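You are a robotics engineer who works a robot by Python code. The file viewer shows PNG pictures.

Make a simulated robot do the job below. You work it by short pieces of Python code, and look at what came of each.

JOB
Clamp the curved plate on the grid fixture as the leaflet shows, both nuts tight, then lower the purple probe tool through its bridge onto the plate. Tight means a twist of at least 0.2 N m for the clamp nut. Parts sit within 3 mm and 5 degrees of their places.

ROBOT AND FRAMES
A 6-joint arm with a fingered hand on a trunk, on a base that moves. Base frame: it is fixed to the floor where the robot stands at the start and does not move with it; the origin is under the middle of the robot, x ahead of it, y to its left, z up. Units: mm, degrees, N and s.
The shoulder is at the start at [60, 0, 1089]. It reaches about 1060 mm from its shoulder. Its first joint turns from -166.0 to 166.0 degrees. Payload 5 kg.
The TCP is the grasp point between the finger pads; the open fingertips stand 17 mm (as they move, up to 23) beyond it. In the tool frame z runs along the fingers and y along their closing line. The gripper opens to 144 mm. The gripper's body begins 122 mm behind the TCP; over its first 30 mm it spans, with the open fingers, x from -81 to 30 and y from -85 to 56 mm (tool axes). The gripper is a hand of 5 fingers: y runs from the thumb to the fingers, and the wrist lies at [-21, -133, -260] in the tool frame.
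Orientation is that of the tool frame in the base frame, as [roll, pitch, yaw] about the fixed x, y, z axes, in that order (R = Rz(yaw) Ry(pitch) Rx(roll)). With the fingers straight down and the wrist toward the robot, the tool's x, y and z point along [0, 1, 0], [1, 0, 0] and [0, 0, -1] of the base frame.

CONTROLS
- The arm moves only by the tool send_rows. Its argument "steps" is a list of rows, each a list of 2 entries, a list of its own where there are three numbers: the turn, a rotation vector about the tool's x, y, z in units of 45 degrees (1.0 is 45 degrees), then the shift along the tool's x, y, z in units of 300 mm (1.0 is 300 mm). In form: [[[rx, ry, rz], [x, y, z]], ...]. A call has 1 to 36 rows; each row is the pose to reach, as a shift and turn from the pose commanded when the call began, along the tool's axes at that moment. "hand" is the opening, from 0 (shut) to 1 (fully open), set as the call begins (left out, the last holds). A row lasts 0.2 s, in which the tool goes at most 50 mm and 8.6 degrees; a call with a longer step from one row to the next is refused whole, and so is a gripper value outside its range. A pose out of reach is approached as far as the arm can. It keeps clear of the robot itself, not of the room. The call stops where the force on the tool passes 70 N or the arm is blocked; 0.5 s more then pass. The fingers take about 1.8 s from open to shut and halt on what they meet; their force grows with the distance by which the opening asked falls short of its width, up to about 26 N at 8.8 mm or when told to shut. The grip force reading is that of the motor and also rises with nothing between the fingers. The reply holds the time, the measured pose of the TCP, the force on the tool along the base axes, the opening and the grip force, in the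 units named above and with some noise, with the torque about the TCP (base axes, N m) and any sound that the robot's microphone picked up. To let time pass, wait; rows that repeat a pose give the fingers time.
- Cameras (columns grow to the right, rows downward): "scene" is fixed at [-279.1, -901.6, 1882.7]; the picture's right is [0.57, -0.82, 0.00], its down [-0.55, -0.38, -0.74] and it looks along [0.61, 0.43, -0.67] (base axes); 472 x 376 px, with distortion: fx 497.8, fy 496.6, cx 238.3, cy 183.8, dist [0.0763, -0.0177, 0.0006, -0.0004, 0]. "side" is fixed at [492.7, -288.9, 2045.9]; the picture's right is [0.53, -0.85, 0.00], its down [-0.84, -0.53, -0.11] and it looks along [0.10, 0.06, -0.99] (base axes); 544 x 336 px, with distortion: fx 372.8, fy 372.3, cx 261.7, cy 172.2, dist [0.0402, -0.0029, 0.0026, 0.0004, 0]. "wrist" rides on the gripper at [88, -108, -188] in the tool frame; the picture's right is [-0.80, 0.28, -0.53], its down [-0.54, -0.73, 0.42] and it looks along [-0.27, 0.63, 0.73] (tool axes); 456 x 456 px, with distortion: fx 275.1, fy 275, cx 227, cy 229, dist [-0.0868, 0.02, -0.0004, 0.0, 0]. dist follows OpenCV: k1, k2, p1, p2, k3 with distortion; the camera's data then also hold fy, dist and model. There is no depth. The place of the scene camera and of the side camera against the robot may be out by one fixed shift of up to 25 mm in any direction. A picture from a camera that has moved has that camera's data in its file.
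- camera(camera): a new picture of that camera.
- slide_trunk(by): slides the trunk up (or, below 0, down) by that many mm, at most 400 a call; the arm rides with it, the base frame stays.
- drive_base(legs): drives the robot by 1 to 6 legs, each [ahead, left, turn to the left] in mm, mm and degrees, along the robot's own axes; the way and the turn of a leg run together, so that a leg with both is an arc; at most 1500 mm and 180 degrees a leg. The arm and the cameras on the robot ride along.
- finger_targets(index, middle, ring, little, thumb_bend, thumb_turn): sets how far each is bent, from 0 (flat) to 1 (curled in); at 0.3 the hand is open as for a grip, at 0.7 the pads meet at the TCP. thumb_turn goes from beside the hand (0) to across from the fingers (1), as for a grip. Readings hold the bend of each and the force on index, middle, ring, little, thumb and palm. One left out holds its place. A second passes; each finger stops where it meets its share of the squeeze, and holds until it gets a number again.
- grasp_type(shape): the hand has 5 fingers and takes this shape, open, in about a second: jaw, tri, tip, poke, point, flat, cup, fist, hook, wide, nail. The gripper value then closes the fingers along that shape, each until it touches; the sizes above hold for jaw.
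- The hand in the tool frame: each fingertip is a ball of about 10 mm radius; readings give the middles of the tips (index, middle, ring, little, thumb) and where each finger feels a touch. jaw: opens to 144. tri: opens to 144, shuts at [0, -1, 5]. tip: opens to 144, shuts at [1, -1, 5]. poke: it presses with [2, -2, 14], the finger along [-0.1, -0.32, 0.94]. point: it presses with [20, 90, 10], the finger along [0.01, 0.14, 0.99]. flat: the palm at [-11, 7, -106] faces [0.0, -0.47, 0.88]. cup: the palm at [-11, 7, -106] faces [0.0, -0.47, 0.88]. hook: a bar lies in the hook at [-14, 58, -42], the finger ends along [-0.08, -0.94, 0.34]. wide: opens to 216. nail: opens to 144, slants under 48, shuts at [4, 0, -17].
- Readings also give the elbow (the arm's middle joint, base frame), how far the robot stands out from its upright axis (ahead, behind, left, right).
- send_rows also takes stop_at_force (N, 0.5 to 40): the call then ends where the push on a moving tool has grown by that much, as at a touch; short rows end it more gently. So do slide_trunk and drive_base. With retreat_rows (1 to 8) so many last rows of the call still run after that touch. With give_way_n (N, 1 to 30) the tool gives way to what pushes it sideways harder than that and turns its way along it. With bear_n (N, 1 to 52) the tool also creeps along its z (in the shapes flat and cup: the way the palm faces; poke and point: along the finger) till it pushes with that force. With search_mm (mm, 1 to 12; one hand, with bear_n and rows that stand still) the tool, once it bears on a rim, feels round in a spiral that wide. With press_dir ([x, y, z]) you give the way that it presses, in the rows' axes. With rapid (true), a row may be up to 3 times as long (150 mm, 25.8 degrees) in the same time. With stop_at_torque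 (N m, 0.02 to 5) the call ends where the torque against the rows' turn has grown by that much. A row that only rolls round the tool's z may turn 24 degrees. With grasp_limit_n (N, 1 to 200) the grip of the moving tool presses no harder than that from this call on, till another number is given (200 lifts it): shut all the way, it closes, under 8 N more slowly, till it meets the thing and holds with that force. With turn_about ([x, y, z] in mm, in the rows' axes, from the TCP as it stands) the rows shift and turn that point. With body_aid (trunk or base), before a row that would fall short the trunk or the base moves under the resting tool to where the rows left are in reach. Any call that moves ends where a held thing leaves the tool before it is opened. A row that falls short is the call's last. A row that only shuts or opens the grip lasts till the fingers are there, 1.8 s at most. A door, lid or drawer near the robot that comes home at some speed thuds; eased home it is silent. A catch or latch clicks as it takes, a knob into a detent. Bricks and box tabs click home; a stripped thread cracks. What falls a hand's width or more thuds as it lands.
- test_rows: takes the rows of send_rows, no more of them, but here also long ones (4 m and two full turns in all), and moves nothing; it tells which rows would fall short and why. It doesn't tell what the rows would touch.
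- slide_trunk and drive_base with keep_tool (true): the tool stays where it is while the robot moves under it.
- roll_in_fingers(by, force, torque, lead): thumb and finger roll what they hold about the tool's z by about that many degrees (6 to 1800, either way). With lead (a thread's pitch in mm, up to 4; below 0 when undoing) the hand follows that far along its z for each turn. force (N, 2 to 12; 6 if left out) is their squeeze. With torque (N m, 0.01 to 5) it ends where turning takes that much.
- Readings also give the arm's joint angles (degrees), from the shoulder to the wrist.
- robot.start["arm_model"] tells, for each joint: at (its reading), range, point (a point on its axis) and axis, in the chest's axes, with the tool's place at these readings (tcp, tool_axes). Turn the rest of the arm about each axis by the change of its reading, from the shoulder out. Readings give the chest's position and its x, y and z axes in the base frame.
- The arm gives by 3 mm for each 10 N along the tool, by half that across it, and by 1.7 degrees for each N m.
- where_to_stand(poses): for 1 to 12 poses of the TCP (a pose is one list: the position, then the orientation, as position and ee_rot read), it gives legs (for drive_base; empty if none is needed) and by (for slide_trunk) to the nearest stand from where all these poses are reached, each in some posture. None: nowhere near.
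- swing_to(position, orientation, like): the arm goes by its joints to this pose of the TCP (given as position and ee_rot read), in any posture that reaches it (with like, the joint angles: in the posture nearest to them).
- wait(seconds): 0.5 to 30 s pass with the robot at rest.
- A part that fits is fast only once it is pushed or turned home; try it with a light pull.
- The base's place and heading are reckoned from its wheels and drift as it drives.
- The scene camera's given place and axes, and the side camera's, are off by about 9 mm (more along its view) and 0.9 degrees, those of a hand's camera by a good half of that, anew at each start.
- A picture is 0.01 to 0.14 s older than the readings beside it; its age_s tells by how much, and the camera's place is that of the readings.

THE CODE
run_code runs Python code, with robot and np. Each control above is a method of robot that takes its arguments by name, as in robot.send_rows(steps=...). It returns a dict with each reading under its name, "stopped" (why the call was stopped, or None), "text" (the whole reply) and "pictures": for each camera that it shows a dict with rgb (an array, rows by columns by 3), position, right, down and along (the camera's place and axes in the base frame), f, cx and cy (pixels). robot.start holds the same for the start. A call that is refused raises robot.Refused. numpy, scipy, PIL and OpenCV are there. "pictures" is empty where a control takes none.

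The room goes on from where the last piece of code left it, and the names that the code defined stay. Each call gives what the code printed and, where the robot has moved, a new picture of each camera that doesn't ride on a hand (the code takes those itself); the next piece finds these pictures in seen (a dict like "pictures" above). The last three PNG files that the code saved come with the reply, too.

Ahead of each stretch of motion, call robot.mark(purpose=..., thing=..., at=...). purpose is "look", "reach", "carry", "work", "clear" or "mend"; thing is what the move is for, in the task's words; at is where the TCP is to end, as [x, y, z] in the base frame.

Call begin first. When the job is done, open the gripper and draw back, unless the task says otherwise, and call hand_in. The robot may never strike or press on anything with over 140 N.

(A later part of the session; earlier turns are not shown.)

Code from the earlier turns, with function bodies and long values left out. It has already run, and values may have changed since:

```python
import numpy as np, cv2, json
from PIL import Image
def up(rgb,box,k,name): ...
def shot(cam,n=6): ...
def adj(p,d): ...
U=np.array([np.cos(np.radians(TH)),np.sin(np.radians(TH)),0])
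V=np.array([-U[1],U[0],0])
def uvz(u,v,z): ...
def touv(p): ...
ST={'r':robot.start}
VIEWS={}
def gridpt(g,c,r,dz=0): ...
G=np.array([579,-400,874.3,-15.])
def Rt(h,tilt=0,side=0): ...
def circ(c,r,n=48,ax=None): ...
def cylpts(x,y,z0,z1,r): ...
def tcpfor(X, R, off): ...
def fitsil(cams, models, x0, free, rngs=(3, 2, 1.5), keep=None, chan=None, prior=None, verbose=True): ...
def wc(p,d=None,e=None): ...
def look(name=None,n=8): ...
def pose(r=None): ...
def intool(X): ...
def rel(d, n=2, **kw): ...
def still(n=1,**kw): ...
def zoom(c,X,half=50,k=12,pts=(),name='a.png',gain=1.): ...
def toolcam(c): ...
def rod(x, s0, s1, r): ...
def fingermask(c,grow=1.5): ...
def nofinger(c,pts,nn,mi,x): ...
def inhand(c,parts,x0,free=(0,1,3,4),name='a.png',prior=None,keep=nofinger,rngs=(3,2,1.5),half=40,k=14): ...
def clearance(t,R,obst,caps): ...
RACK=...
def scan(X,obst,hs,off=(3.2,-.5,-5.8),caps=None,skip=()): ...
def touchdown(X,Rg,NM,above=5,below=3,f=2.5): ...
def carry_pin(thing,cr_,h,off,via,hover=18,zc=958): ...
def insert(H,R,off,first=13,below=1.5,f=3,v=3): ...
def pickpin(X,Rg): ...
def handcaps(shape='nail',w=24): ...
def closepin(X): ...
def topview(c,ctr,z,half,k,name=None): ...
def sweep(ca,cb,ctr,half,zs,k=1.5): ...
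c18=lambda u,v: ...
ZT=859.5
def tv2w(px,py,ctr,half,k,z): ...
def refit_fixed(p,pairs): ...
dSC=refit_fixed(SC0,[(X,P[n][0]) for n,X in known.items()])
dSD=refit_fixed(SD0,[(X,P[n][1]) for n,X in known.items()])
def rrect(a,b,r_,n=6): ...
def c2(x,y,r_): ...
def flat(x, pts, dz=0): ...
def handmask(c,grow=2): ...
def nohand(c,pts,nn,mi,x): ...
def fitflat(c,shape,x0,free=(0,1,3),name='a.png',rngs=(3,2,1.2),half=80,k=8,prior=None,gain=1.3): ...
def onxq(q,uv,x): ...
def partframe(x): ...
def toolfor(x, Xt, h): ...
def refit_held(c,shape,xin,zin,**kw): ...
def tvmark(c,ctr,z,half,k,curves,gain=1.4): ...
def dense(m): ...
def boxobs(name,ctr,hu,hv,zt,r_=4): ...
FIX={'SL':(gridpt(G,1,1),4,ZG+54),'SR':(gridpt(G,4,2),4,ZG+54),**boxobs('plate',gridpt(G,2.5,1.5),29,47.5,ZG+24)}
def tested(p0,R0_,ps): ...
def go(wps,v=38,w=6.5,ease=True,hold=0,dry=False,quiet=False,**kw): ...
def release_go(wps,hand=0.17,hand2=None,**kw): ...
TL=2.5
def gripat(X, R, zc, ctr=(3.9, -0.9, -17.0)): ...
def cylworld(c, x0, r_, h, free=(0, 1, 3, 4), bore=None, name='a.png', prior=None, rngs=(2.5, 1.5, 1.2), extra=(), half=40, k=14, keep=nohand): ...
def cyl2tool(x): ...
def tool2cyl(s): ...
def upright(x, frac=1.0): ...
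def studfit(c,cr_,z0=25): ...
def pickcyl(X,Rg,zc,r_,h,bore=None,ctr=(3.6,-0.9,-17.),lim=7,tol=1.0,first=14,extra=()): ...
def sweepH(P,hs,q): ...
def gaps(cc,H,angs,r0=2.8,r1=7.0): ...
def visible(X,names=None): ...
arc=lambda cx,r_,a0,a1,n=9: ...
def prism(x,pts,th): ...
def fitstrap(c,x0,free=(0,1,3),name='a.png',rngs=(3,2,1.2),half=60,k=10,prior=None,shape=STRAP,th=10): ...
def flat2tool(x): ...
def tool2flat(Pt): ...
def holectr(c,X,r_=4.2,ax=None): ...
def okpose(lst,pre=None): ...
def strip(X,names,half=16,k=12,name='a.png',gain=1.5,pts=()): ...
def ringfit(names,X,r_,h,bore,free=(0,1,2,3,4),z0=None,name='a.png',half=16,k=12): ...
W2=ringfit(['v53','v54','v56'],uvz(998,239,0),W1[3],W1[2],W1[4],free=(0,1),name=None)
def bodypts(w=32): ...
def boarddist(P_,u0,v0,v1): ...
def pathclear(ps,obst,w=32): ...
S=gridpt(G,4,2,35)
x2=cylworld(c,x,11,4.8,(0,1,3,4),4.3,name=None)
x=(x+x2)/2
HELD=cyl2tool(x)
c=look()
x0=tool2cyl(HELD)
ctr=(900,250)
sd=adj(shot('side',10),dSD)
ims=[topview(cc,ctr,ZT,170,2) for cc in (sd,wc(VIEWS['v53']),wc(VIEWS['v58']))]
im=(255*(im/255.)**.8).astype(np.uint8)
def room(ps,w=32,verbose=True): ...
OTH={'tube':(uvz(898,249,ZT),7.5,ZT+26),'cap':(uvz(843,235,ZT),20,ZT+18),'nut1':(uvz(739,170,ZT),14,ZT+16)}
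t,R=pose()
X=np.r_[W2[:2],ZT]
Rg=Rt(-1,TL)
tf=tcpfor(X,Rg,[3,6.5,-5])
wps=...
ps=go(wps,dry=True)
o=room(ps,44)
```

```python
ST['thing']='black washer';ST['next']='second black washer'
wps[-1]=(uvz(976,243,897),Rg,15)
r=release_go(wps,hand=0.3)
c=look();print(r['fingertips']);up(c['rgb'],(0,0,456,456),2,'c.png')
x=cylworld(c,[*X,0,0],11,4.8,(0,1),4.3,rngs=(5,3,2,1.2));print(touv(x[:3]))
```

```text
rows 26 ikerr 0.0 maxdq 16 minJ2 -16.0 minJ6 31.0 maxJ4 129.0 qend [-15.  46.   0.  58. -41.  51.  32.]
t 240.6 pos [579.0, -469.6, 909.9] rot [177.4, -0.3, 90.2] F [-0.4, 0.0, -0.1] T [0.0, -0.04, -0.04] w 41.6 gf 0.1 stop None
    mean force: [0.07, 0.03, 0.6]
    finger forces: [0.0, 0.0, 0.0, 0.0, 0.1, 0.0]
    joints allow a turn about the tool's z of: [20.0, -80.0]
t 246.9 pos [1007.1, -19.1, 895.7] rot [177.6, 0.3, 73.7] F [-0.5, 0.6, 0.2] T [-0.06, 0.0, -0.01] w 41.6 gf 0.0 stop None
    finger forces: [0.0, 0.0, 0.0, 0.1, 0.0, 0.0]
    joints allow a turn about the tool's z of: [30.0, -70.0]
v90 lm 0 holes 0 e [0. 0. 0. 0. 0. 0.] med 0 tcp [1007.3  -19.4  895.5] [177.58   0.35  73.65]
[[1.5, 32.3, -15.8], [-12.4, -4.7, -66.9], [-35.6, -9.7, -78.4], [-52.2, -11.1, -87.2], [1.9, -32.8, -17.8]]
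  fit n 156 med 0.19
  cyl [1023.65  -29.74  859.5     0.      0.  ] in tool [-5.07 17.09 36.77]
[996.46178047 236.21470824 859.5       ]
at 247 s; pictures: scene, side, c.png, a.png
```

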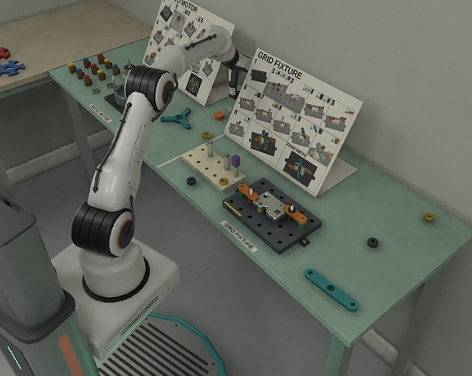

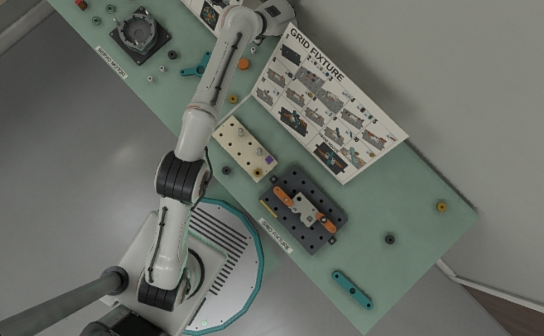

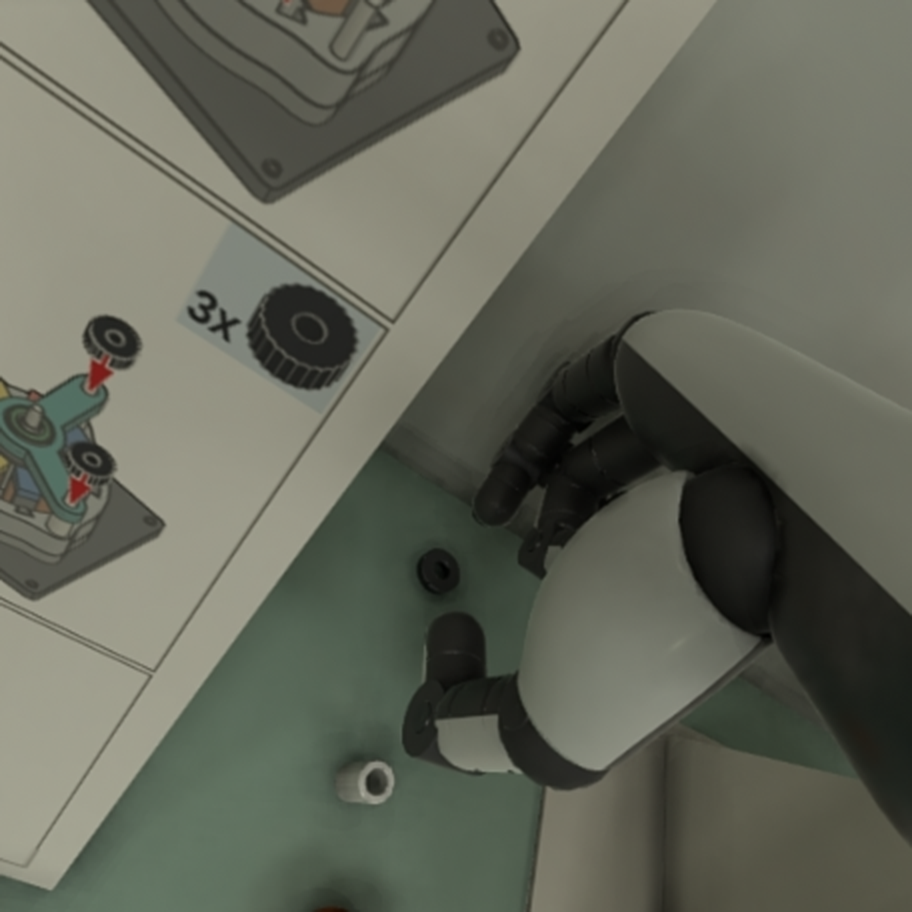

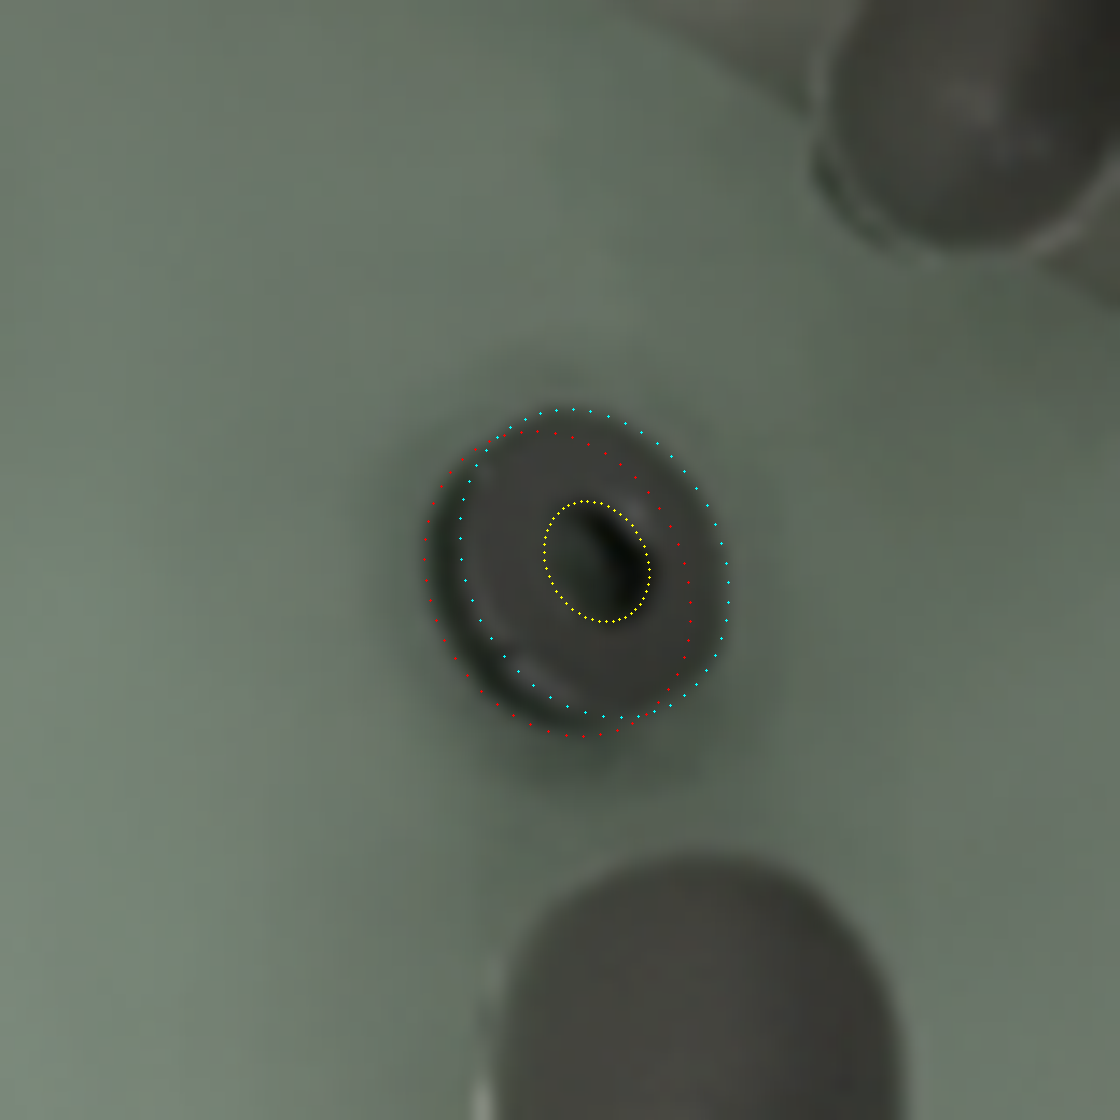

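```python
X=x[:3].copy()
xt=fitsil([c],[lambda x:cylpts(x[0],x[1],ZT,ZT+x[2],x[3]),lambda x:circ(np.r_[x[:2],ZT+x[2]],x[3])],[*uvz(898,249,0)[:2],22,7],(0,1,2,3),rngs=(5,3,2,1.2));print(touv(np.r_[xt[:2],0]),xt[2:])
OTH['tube']=(np.r_[xt[:2],ZT],xt[3],ZT+xt[2]+2)
tf=tcpfor(X,Rg,[3,6.5,-5.2]);print(touv(tf))
wps=[(tf+[0,0,27]-U*2,Rg,6),(tf+[0,0,12],Rg,5)]
ps=go(wps,dry=True,ease=False);room(ps+[(tf,Rg)],42);pathclear(ps+[(tf,Rg)],OTH,42)
r=go(wps,ease=False,stop_at_force=2.5,quiet=True)
c=look();x=cylworld(c,[*X,0,0],11,4.8,(0,1),4.3,name='b.png');up(c['rgb'],(0,0,456,456),2,'c.png')
```

```text
fit n 79 med 0.34
[896.65763368 246.78380395   0.        ] [23.10562573  6.59118416]
[990.14338512 233.32453926 854.02142323]
rows 7 ikerr 0.0 maxdq 1 minJ2 47.0 minJ6 47.0 maxJ4 59.0 qend [-13.  49.   0.  59. -41.  47.  34.]
leaf1 14.0 row 0 -8.0 leaf2 30.0 row 7 -3.0 wall 11.0 -16.0
[('tube', 12.6), ('cap', 52.3), ('nut1', 172.8)]
t 248.3 pos [1012.1, -26.9, 886.8] rot [177.0, 0.2, 74.2] F [-1.5, 1.3, 0.1] T [-0.07, -0.08, 0.03] w 41.1 gf 0.1 stop stopped in row 4: the force on the tool changed by as much as was asked; the commanded pose now lies on the row's line, as far along as the tool got
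    finger forces: [1.7, 0.0, 0.0, 0.1, 0.0, 0.0]
    touch: [[3.4, 81.7, -55.9], -, -, -, -]
    joints allow a turn about the tool's z of: [40.0, -70.0]
    stopped in row 4: the force on the tool changed by as much as was asked; the commanded pose now lies on the row's line, as far along as the tool got
v91 lm 0 holes 0 e [0. 0. 0. 0. 0. 0.] med 0 tcp [1013.   -27.2  886.5] [177.07   0.2   74.22]
  fit n 174 med 0.21
  cyl [1023.87  -28.88  859.5     0.      0.  ] in tool [ 1.41  9.54 27.5 ]
at 248 s; pictures: scene, side, b.png, c.png
```

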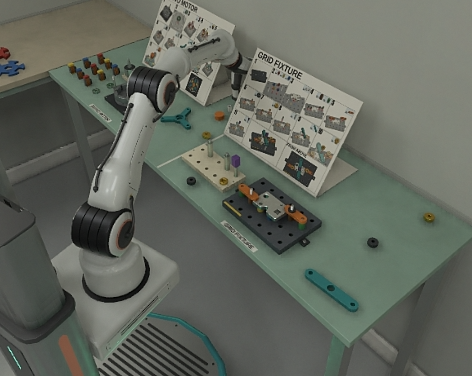

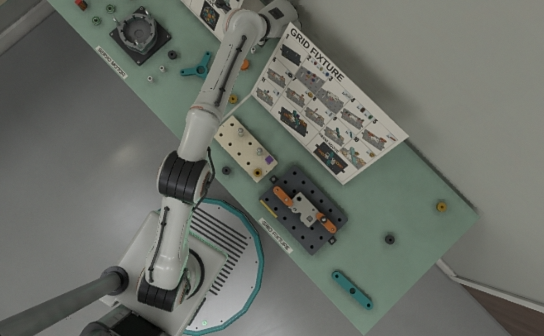

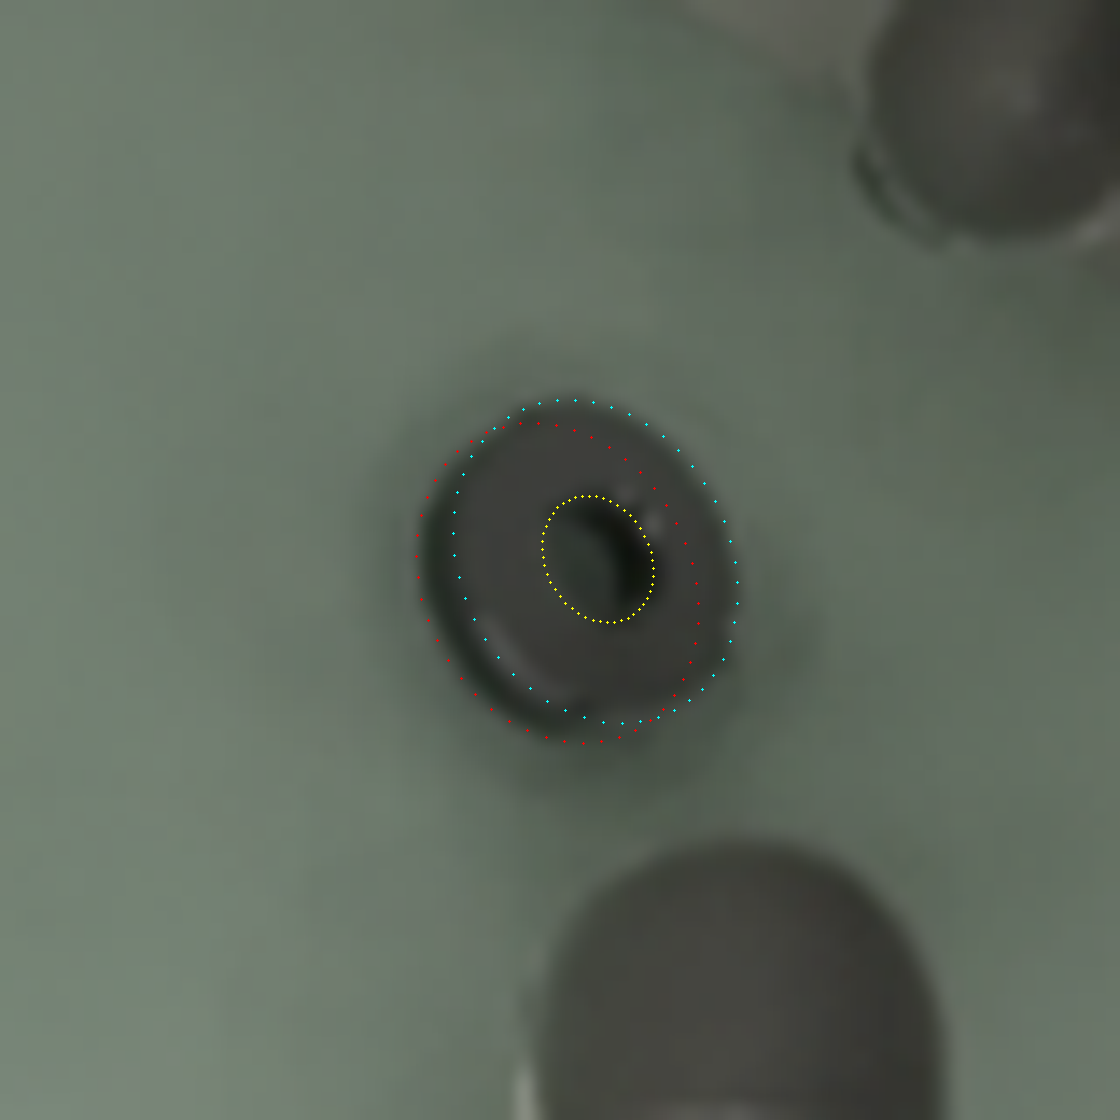

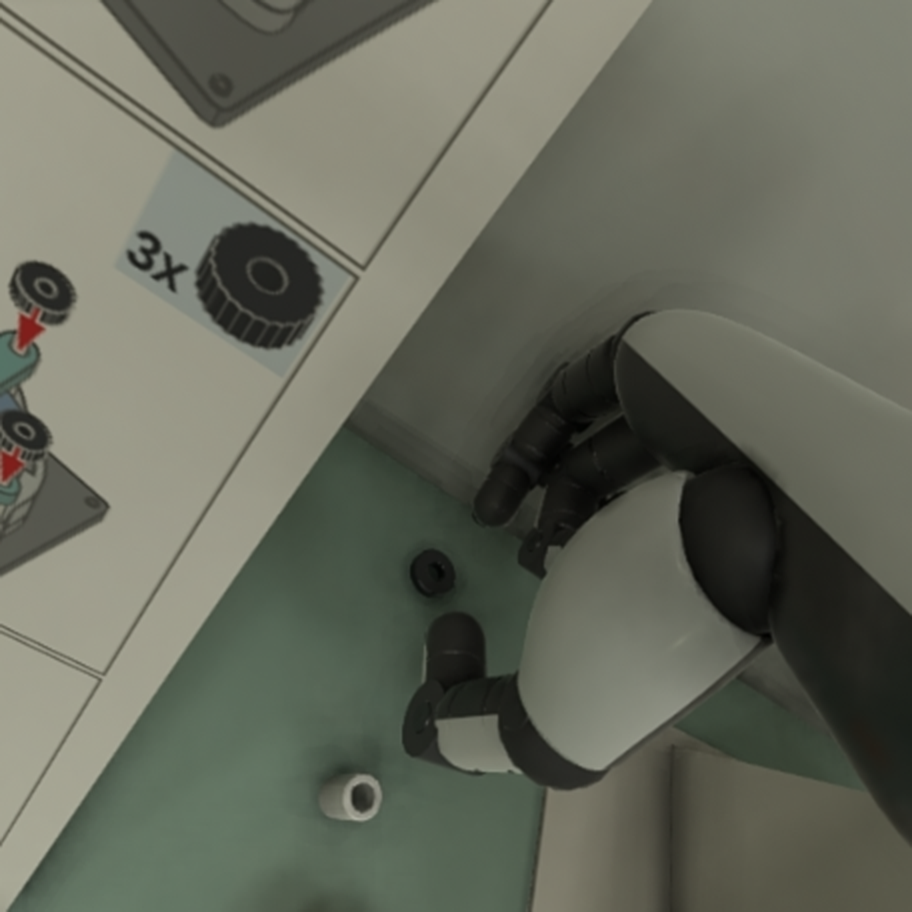

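```python
t,R=pose();WALL=(t+R@np.array([3.4,81.7,-55.9]))@U;print(WALL,touv(t),touv(x[:3]))
def bodypts(w=32):
    P_=[np.c_[np.linspace(a,b,5),np.full(5,r_)] for a,b,r_ in handcaps('nail',w)]
    P_.append(np.array([(3.4,71-(41.6-w)*.33,-56,10.7),(5,44,-105,14),(-18,45,-105,14),(-52,39,-105,14),(-66,30,-105,14),(10,20,-140,24),(-58,10,-140,24),(10,-30,-170,24),(-50,-30,-170,24),(0,-60,-150,32),(-20,-80,-200,36),(-21,-110,-235,42),(-21,-133,-260,50),
      (88,-108,-188,28),(60,-110,-205,14),(30,-112,-220,14)],float))
    return np.concatenate(P_)
def room(ps,w=32,verbose=True):
    B_=bodypts(w);out=[]
    for t,R in ps:
        P_=np.c_[t+B_[:,:3]@R.T,B_[:,3]]
        d1=boarddist(P_,800,-269,151);d2=boarddist(P_,848,324,745);wl=WALL-(P_[:,:3]@U+P_[:,3])
        out.append((d1.min(),d2.min(),wl.min(),d1.argmin()-len(B_),d2.argmin()-len(B_),wl.argmin()-len(B_)))
    out=np.array(out)
    if verbose: print('leaf1',out[:,0].min().round(),'row',out[:,0].argmin(),out[out[:,0].argmin(),3],'leaf2',out[:,1].min().round(),'row',out[:,1].argmin(),out[out[:,1].argmin(),4],'wall',out[:,2].min().round(1),out[out[:,2].argmin(),5])
    return out
X=x[:3].copy()
print(Rt(0,0,6)[:,2]@V)
for h in (-15,15,20,25,30):
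    for sd_ in (0,-5,-8,-12):
        Rg=Rt(h,3,sd_);tf=tcpfor(X,Rg,[3,9,-5]);print(h,sd_,end=' ');room([(tf,Rg),(tf+[0,0,15],Rg)],41.6)
```

```text
1064.296511738181 [985.51538873 235.9415687  886.48427838] [996.46094915 237.10587122 859.5       ]
0.1045284632676535
-15 0 leaf1 30.0 row 1 -8.0 leaf2 11.0 row 0 -3.0 wall -0.2 -16.0
-15 -5 leaf1 43.0 row 1 -8.0 leaf2 3.0 row 0 -3.0 wall -1.4 -16.0
-15 -8 leaf1 51.0 row 1 -8.0 leaf2 -2.0 row 0 -3.0 wall -2.1 -16.0
-15 -12 leaf1 62.0 row 1 -8.0 leaf2 -8.0 row 0 -3.0 wall -3.0 -16.0
15 0 leaf1 -2.0 row 0 -6.0 leaf2 58.0 row 0 -3.0 wall 0.0 -16.0
15 -5 leaf1 15.0 row 0 -6.0 leaf2 51.0 row 1 -9.0 wall 1.2 -16.0
15 -8 leaf1 25.0 row 0 -6.0 leaf2 42.0 row 1 -9.0 wall 1.8 -16.0
15 -12 leaf1 38.0 row 0 -6.0 leaf2 31.0 row 1 -9.0 wall 2.7 -16.0
20 0 leaf1 -9.0 row 1 -6.0 leaf2 67.0 row 0 -3.0 wall 1.6 -16.0
20 -5 leaf1 7.0 row 0 -6.0 leaf2 55.0 row 1 -9.0 wall 3.1 -16.0
20 -8 leaf1 16.0 row 0 -6.0 leaf2 47.0 row 1 -9.0 wall 4.0 -16.0
20 -12 leaf1 30.0 row 0 -6.0 leaf2 36.0 row 0 -9.0 wall 5.2 -16.0
25 0 leaf1 -16.0 row 1 -6.0 leaf2 70.0 row 1 -11.0 wall 3.6 -16.0
25 -5 leaf1 -1.0 row 0 -6.0 leaf2 59.0 row 1 -11.0 wall 5.5 -16.0
25 -8 leaf1 8.0 row 0 -6.0 leaf2 52.0 row 0 -9.0 wall 6.6 -16.0
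25 -12 leaf1 21.0 row 0 -6.0 leaf2 42.0 row 0 -9.0 wall 8.0 -16.0
30 0 leaf1 -22.0 row 1 -6.0 leaf2 69.0 row 1 -11.0 wall 3.1 -17.0
30 -5 leaf1 -9.0 row 1 -6.0 leaf2 58.0 row 1 -11.0 wall 7.8 -17.0
30 -8 leaf1 0.0 row 0 -6.0 leaf2 52.0 row 1 -11.0 wall 9.5 -16.0
30 -12 leaf1 12.0 row 0 -6.0 leaf2 44.0 row 1 -11.0 wall 11.3 -16.0
at 248 s; pictures: none, as the robot has not moved
```

```python
Rg=Rt(25,2.5,-10);OFF2=np.array([3.9,8,-4.5]);tf=tcpfor(X,Rg,OFF2)
wps=[(t-U*3.5+[0,0,-1],R,4),(tf+[0,0,19],Rt(15,2.5,-8),8),(tf+[0,0,11],Rg,5)]
wps[1]=(tcpfor(X,wps[1][1],OFF2)+[0,0,21]-U*4,wps[1][1],8)
ps=go(wps,dry=True,w=5);o=room(ps+[(tf,Rg)],41.6);pathclear(ps+[(tf,Rg)],OTH,42);print(o[:,:3].round(1).T)
```

```text
rows 9 ikerr 0.0 maxdq 7 minJ2 46.0 minJ6 38.0 maxJ4 61.0 qend [-11.  47.   0.  61. -26.  38.  -1.]
leaf1 15.0 row 9 -6.0 leaf2 43.0 row 4 -9.0 wall 1.2 -16.0
[('tube', 14.9), ('cap', 50.9), ('nut1', 167.3)]
[[20.4 19.4 22.  27.2 29.  25.4 20.8 16.7 15.2 14.8]
 [49.4 49.6 48.1 45.1 43.  43.1 44.2 45.8 46.4 46.5]
 [ 1.2  3.5  3.2  3.   3.6  4.5  5.1  5.5  5.7  5.7]]
at 248 s; pictures: scene, side
```

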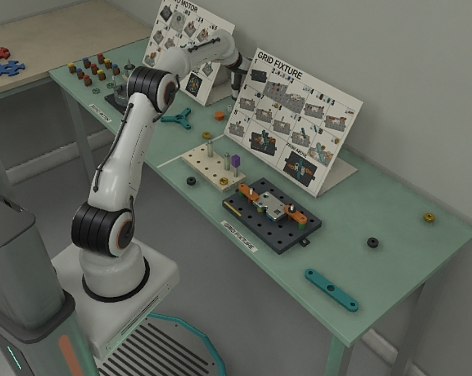

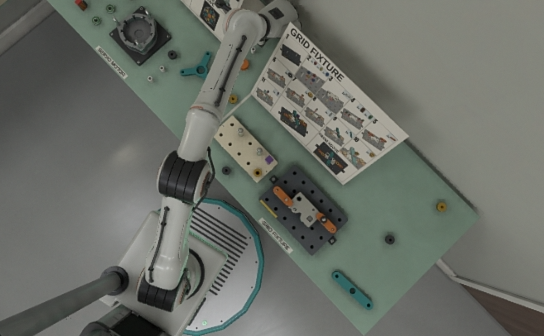

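```python
robot.mark(purpose='reach',thing='second black washer',at=list(map(float,tf)))
wps[0]=(t-U*5+[0,0,-1],R,4);wps[1]=(wps[1][0]-U*1.5,wps[1][1],8)
r=go(wps,w=5,stop_at_force=3,quiet=True)
c=look();x=cylworld(c,[*X,0,0],11,4.8,(0,1),4.3,name='b.png');up(c['rgb'],(0,0,456,456),2,'c.png');room([pose()],41.6)
```

```text
t 249.1 pos [1011.8, -26.7, 886.5] rot [177.0, 0.1, 74.3] F [-3.1, 1.1, -0.6] T [-0.09, -0.15, 0.01] w 42.0 gf 0.0 stop stopped in row 2: the force on the tool changed by as much as was asked; the commanded pose now lies on the row's line, as far along as the tool got
    finger forces: [3.7, 0.1, 0.0, 0.0, 0.1, 0.1]
    touch: [[2.6, 83.1, -55.1], -, -, -, -]
    joints allow a turn about the tool's z of: [40.0, -70.0]
    stopped in row 2: the force on the tool changed by as much as was asked; the commanded pose now lies on the row's line, as far along as the tool got
v92 lm 0 holes 0 e [0. 0. 0. 0. 0. 0.] med 0 tcp [1012.7  -26.9  886.2] [177.09   0.11  74.29]
  fit n 171 med 0.15
  cyl [1024.02  -28.87  859.5     0.      0.  ] in tool [ 1.24 10.07 27.24]
leaf1 21.0 row 0 -8.0 leaf2 50.0 row 0 -9.0 wall 0.3 -16.0
at 249 s; pictures: scene, side, b.png, c.png
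```

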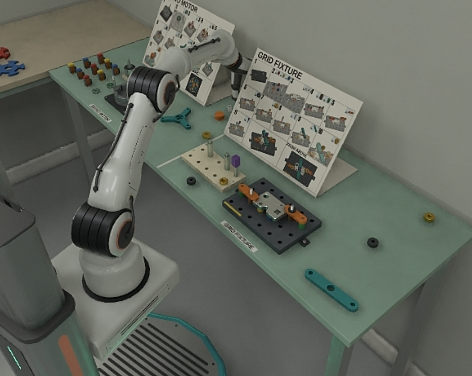

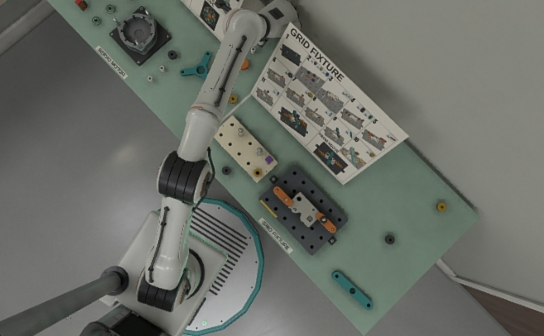

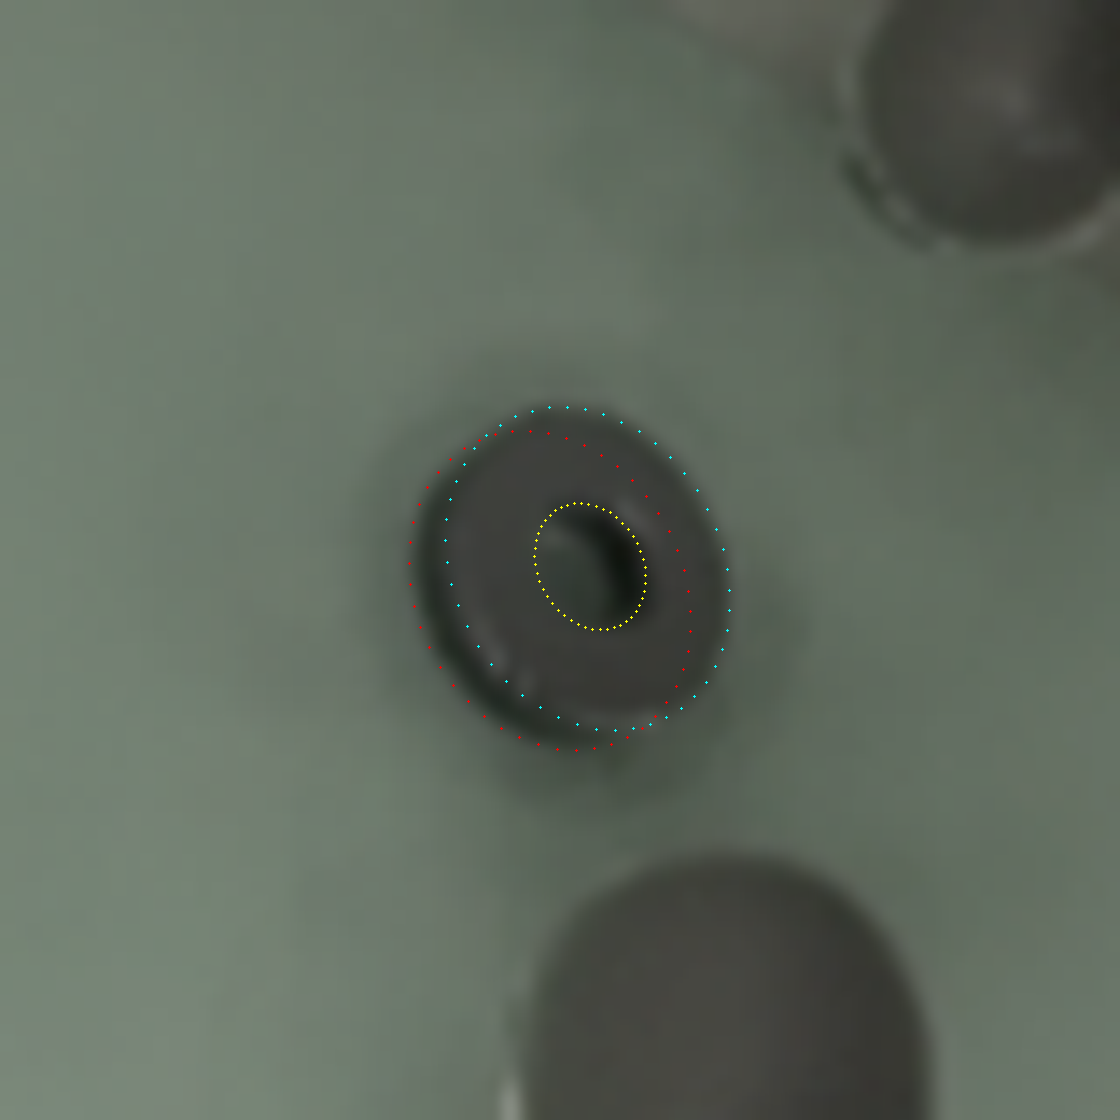

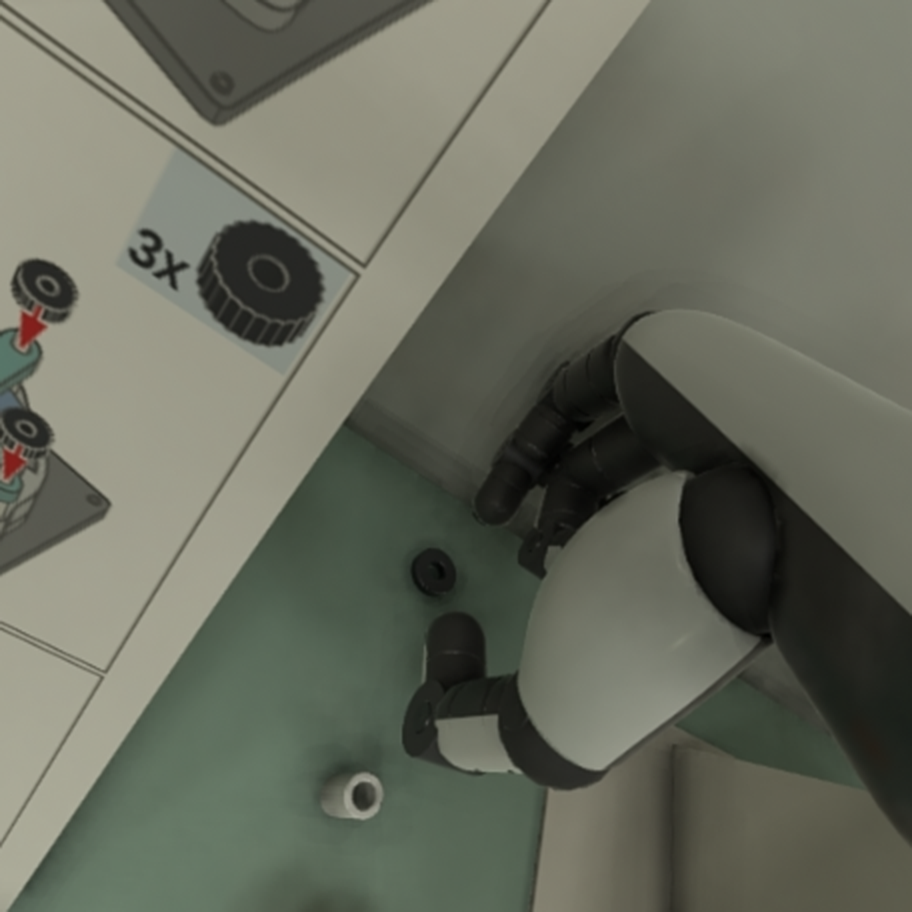

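```python
robot.mark(purpose='mend',thing='second black washer',at=list(map(float,t-U*6)))
r=rel(-U*6.5+[0,0,-1],2)
c=look();room([pose()],41.6)
assert r['finger forces'][0]<.5
robot.mark(purpose='reach',thing='second black washer',at=list(map(float,tf)))
r=go(wps[1:],w=5,stop_at_force=3.5,quiet=True)
c=look();x=cylworld(c,[*X,0,0],11,4.8,(0,1),4.3,name='b.png');up(c['rgb'],(0,0,456,456),2,'c.png');room([pose()],41.6)
```

```text
t 249.9 pos [1005.7, -27.8, 885.9] rot [177.2, 0.1, 74.3] F [0.3, 1.1, 0.1] T [0.0, 0.02, -0.01] w 42.3 gf 0.0 stop None
    finger forces: [0.0, 0.0, 0.0, 0.0, 0.0, 0.1]
    joints allow a turn about the tool's z of: [40.0, -70.0]
v93 lm 0 holes 0 e [0. 0. 0. 0. 0. 0.] med 0 tcp [1006.   -27.9  886.3] [177.24   0.16  74.29]
leaf1 16.0 row 0 -8.0 leaf2 53.0 row 0 -9.0 wall 6.4 -16.0
t 251.8 pos [1016.6, -33.6, 866.1] rot [177.5, 9.8, 99.4] F [0.1, -0.3, -0.4] T [0.01, 0.03, 0.01] w 42.3 gf 0.0 stop None
    finger forces: [0.1, 0.1, 0.0, 0.0, 0.0, 0.1]
    joints allow a turn about the tool's z of: [60.0, -40.0]
v94 lm 0 holes 0 e [0. 0. 0. 0. 0. 0.] med 0 tcp [1017.2  -33.2  866.1] [177.45   9.82  99.4 ]
  fit n 186 med 0.17
  cyl [1024.11  -29.69  859.5     0.      0.  ] in tool [3.39 7.09 6.42]
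leaf1 17.0 row 0 -6.0 leaf2 45.0 row 0 -9.0 wall 5.7 -16.0
at 252 s; pictures: scene, side, b.png, c.png
```

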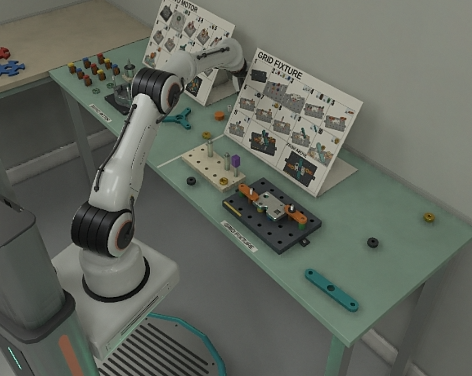

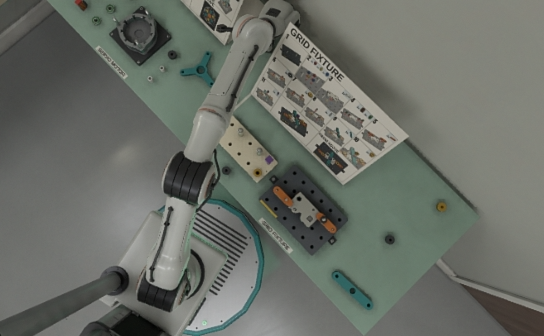

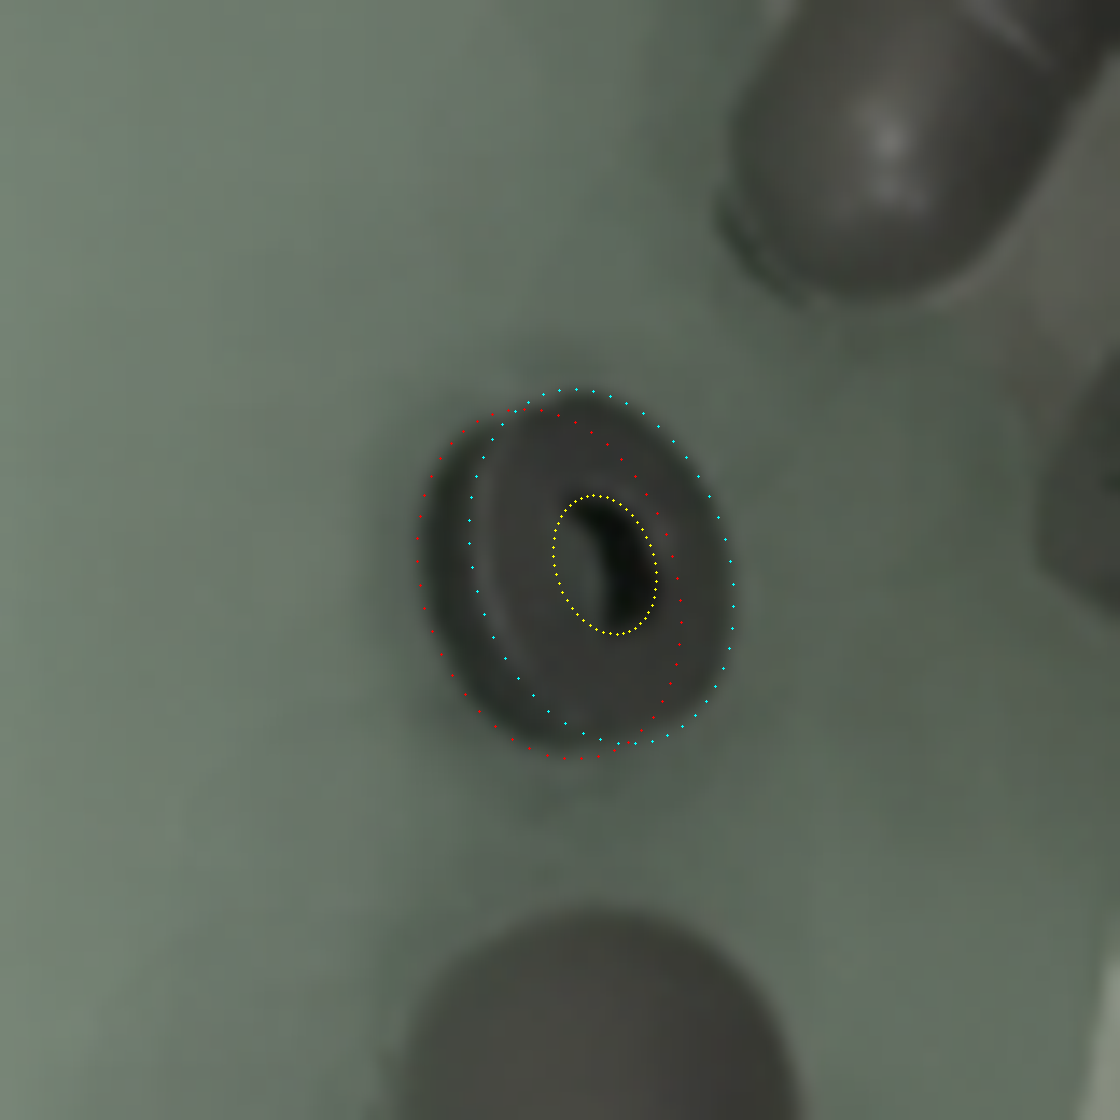

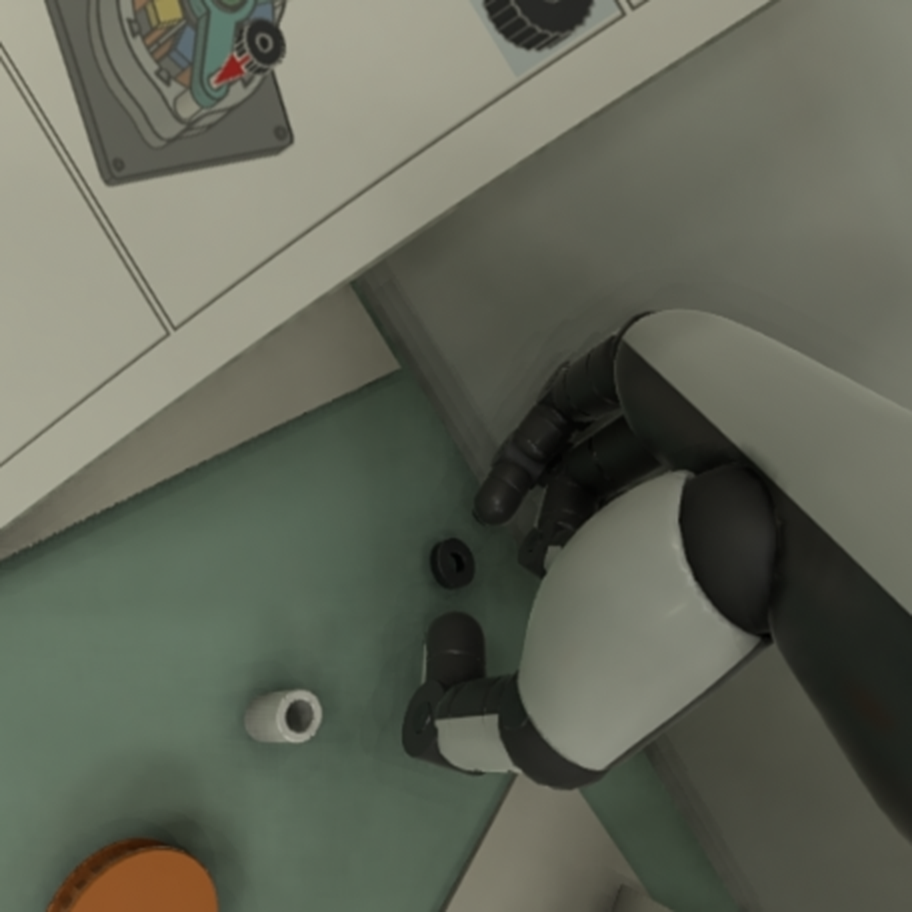

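```python
X=x[:3].copy();OFF2=np.array([3.6,7.8,-4.5])
r=touchdown(X,Rg,OFF2,above=6,below=3,f=2.5)
c=look();x=cylworld(c,[*X,0,0],11,4.8,(0,1),4.3,name='b.png');o=intool(x[:3]);print(o)
assert r['stopped'] and -7.5<o[2]<-2.5 and abs(o[0]-3.6)<1.5
r=still(1,hand=0,grasp_limit_n=5,bear_n=3)
c=look();print(r['fingertips']);t,R=pose();x[:2]=(t+R@np.array([3.8,-1.7,o[2]]))[:2];x=cylworld(c,x,11,4.8,(0,1),4.3,rngs=(4,2.5,1.2))
```

```text
t 253.6 pos [1017.5, -34.9, 856.5] rot [177.6, 9.8, 99.8] F [0.7, 0.4, 1.2] T [0.01, 0.05, 0.01] w 42.3 gf 0.1 stop stopped in row 5: the force on the tool changed by as much as was asked; the commanded pose now lies on the row's line, as far along as the tool got
    finger forces: [0.0, 0.1, 0.1, 0.0, 1.7, 0.0]
    touch: [-, -, -, -, [9.9, -26.4, -7.6]]
    joints allow a turn about the tool's z of: [60.0, -50.0]
    stopped in row 5: the force on the tool changed by as much as was asked; the commanded pose now lies on the row's line, as far along as the tool got
v95 lm 0 holes 0 e [0. 0. 0. 0. 0. 0.] med 0 tcp [1017.3  -34.9  855.5] [177.59   9.81  99.8 ]
  fit n 191 med 0.17
  cyl [1024.39  -29.89  859.5     0.      0.  ] in tool [ 3.03  8.05 -4.25]
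[ 3.03416312  8.04934391 -4.24821803]
t 255.2 pos [1017.7, -35.0, 856.1] rot [177.5, 9.8, 99.7] F [1.4, -0.6, 3.7] T [0.04, 0.02, -0.04] w 15.1 gf 5.2 stop None
    finger forces: [4.8, 0.0, 0.0, 0.0, 4.1, 0.1]
    touch: [[4.5, 9.2, -8.9], -, -, -, [3.4, -13.1, -11.3]]
    joints allow a turn about the tool's z of: [60.0, -50.0]
v96 lm 0 holes 0 e [0. 0. 0. 0. 0. 0.] med 0 tcp [1017.4  -35.7  855.5] [177.49   9.81  99.7 ]
[[2.9, 16.6, -16.4], [-12.7, -6.0, -70.3], [-35.2, -9.9, -80.5], [-50.8, -11.0, -90.8], [3.1, -21.1, -18.0]]
  fit n 103 med 0.12
  cyl [1014.52  -32.69  859.5     0.      0.  ] in tool [ 2.69 -2.14 -4.58]
at 255 s; pictures: scene, side, b.png, a.png
```

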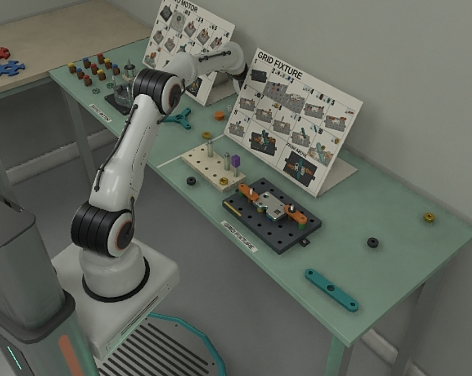

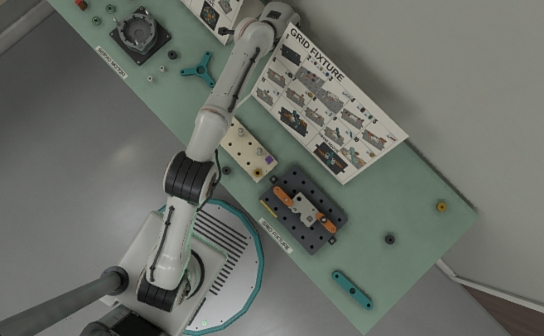

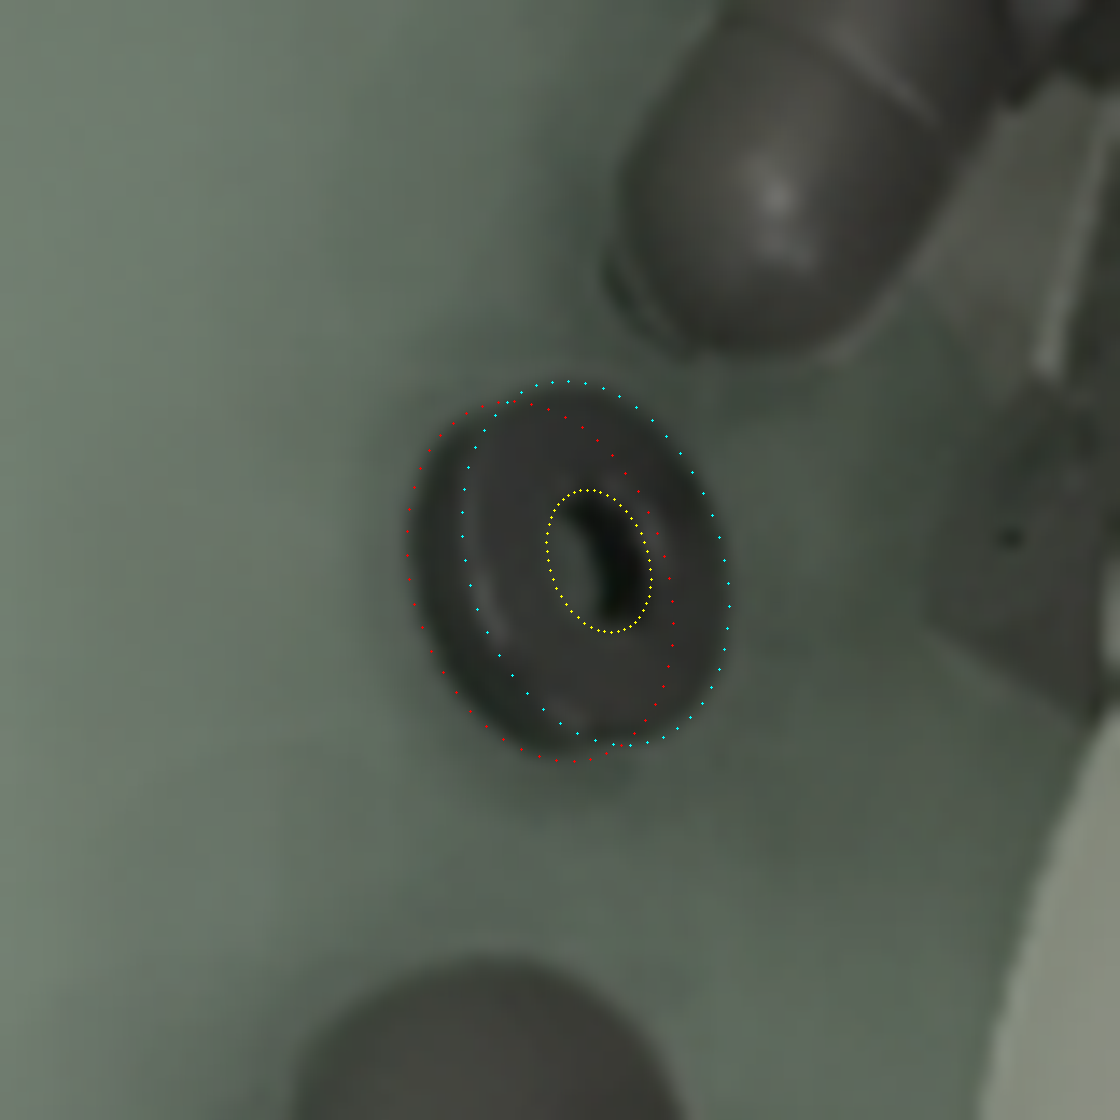

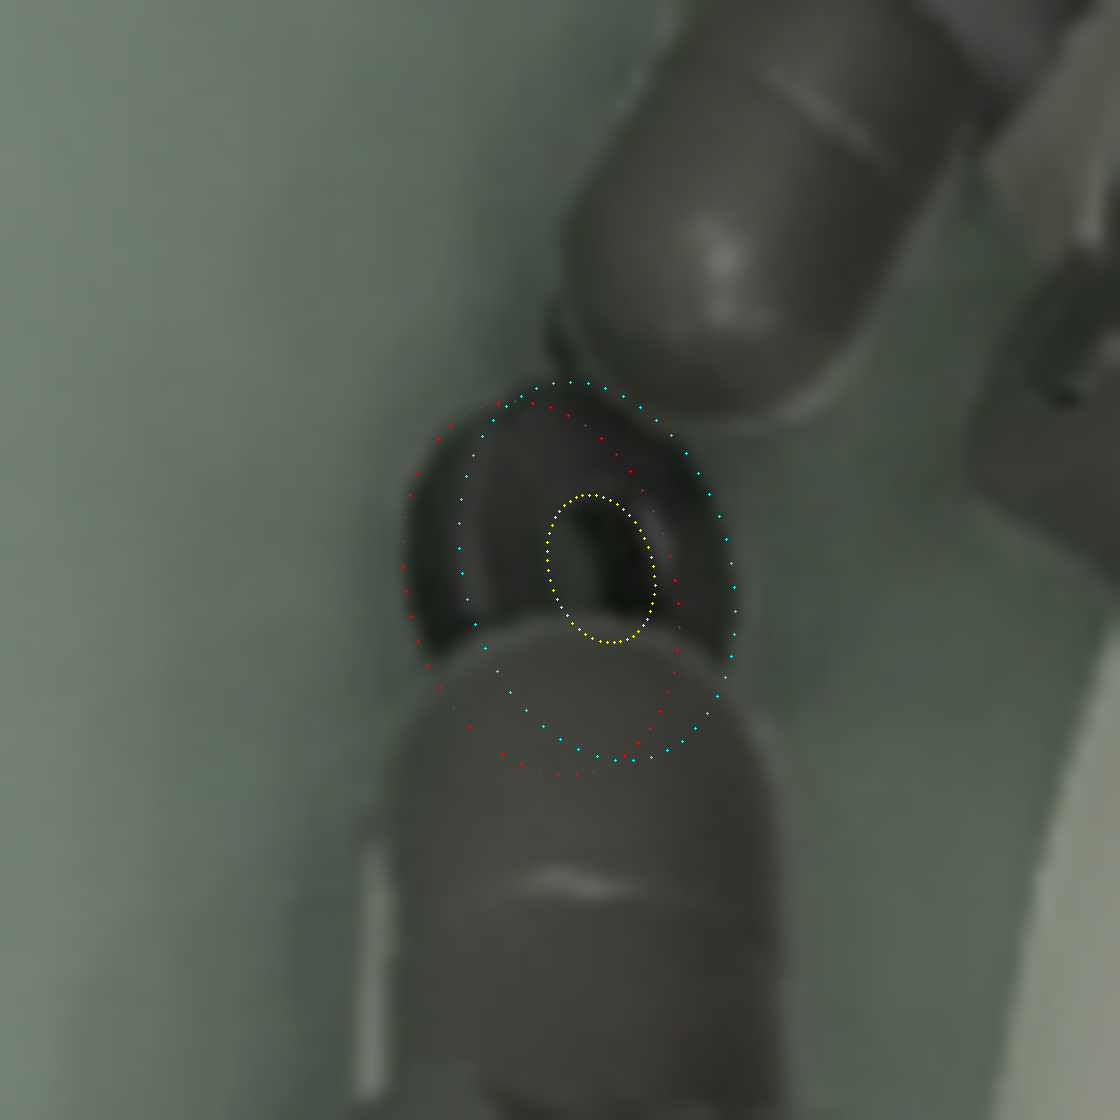

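```python
HELD=cyl2tool(x);S=gridpt(G,1,1,35);Rp=Rt(25,TL,-10);tf=tcpfor(S,Rp,HELD[0])
robot.mark(purpose='carry',thing='second black washer',at=list(map(float,tf)))
r=rel([0,0,16]-U*1.5,2)
c=look();print(r['fingertips']);x=tool2cyl(HELD);x[2]-=1.1;x=cylworld(c,x,11,4.8,(0,1,3,4),4.3)
```

```text
t 256.1 pos [1016.1, -36.0, 869.8] rot [177.5, 9.8, 99.8] F [-0.6, -0.4, 0.9] T [0.04, 0.01, 0.01] w 12.8 gf 4.6 stop None
    finger forces: [4.1, 0.1, 0.0, 0.0, 3.9, 0.1]
    touch: [[3.6, 7.4, -7.2], -, -, -, [3.6, -13.4, -7.0]]
    joints allow a turn about the tool's z of: [60.0, -40.0]
v97 lm 0 holes 0 e [0. 0. 0. 0. 0. 0.] med 0 tcp [1016.4  -35.4  870.1] [177.58   9.85  99.8 ]
[[5.0, 15.5, -15.6], [-12.2, -3.9, -80.2], [-35.8, -8.8, -90.4], [-52.1, -9.3, -98.2], [3.1, -21.1, -18.0]]
  fit n 87 med 0.11
  cyl [1013.06  -31.89  872.96   -0.53   -0.44] in tool [ 3.46 -2.51 -3.61]
at 256 s; pictures: scene, side, a.png
```

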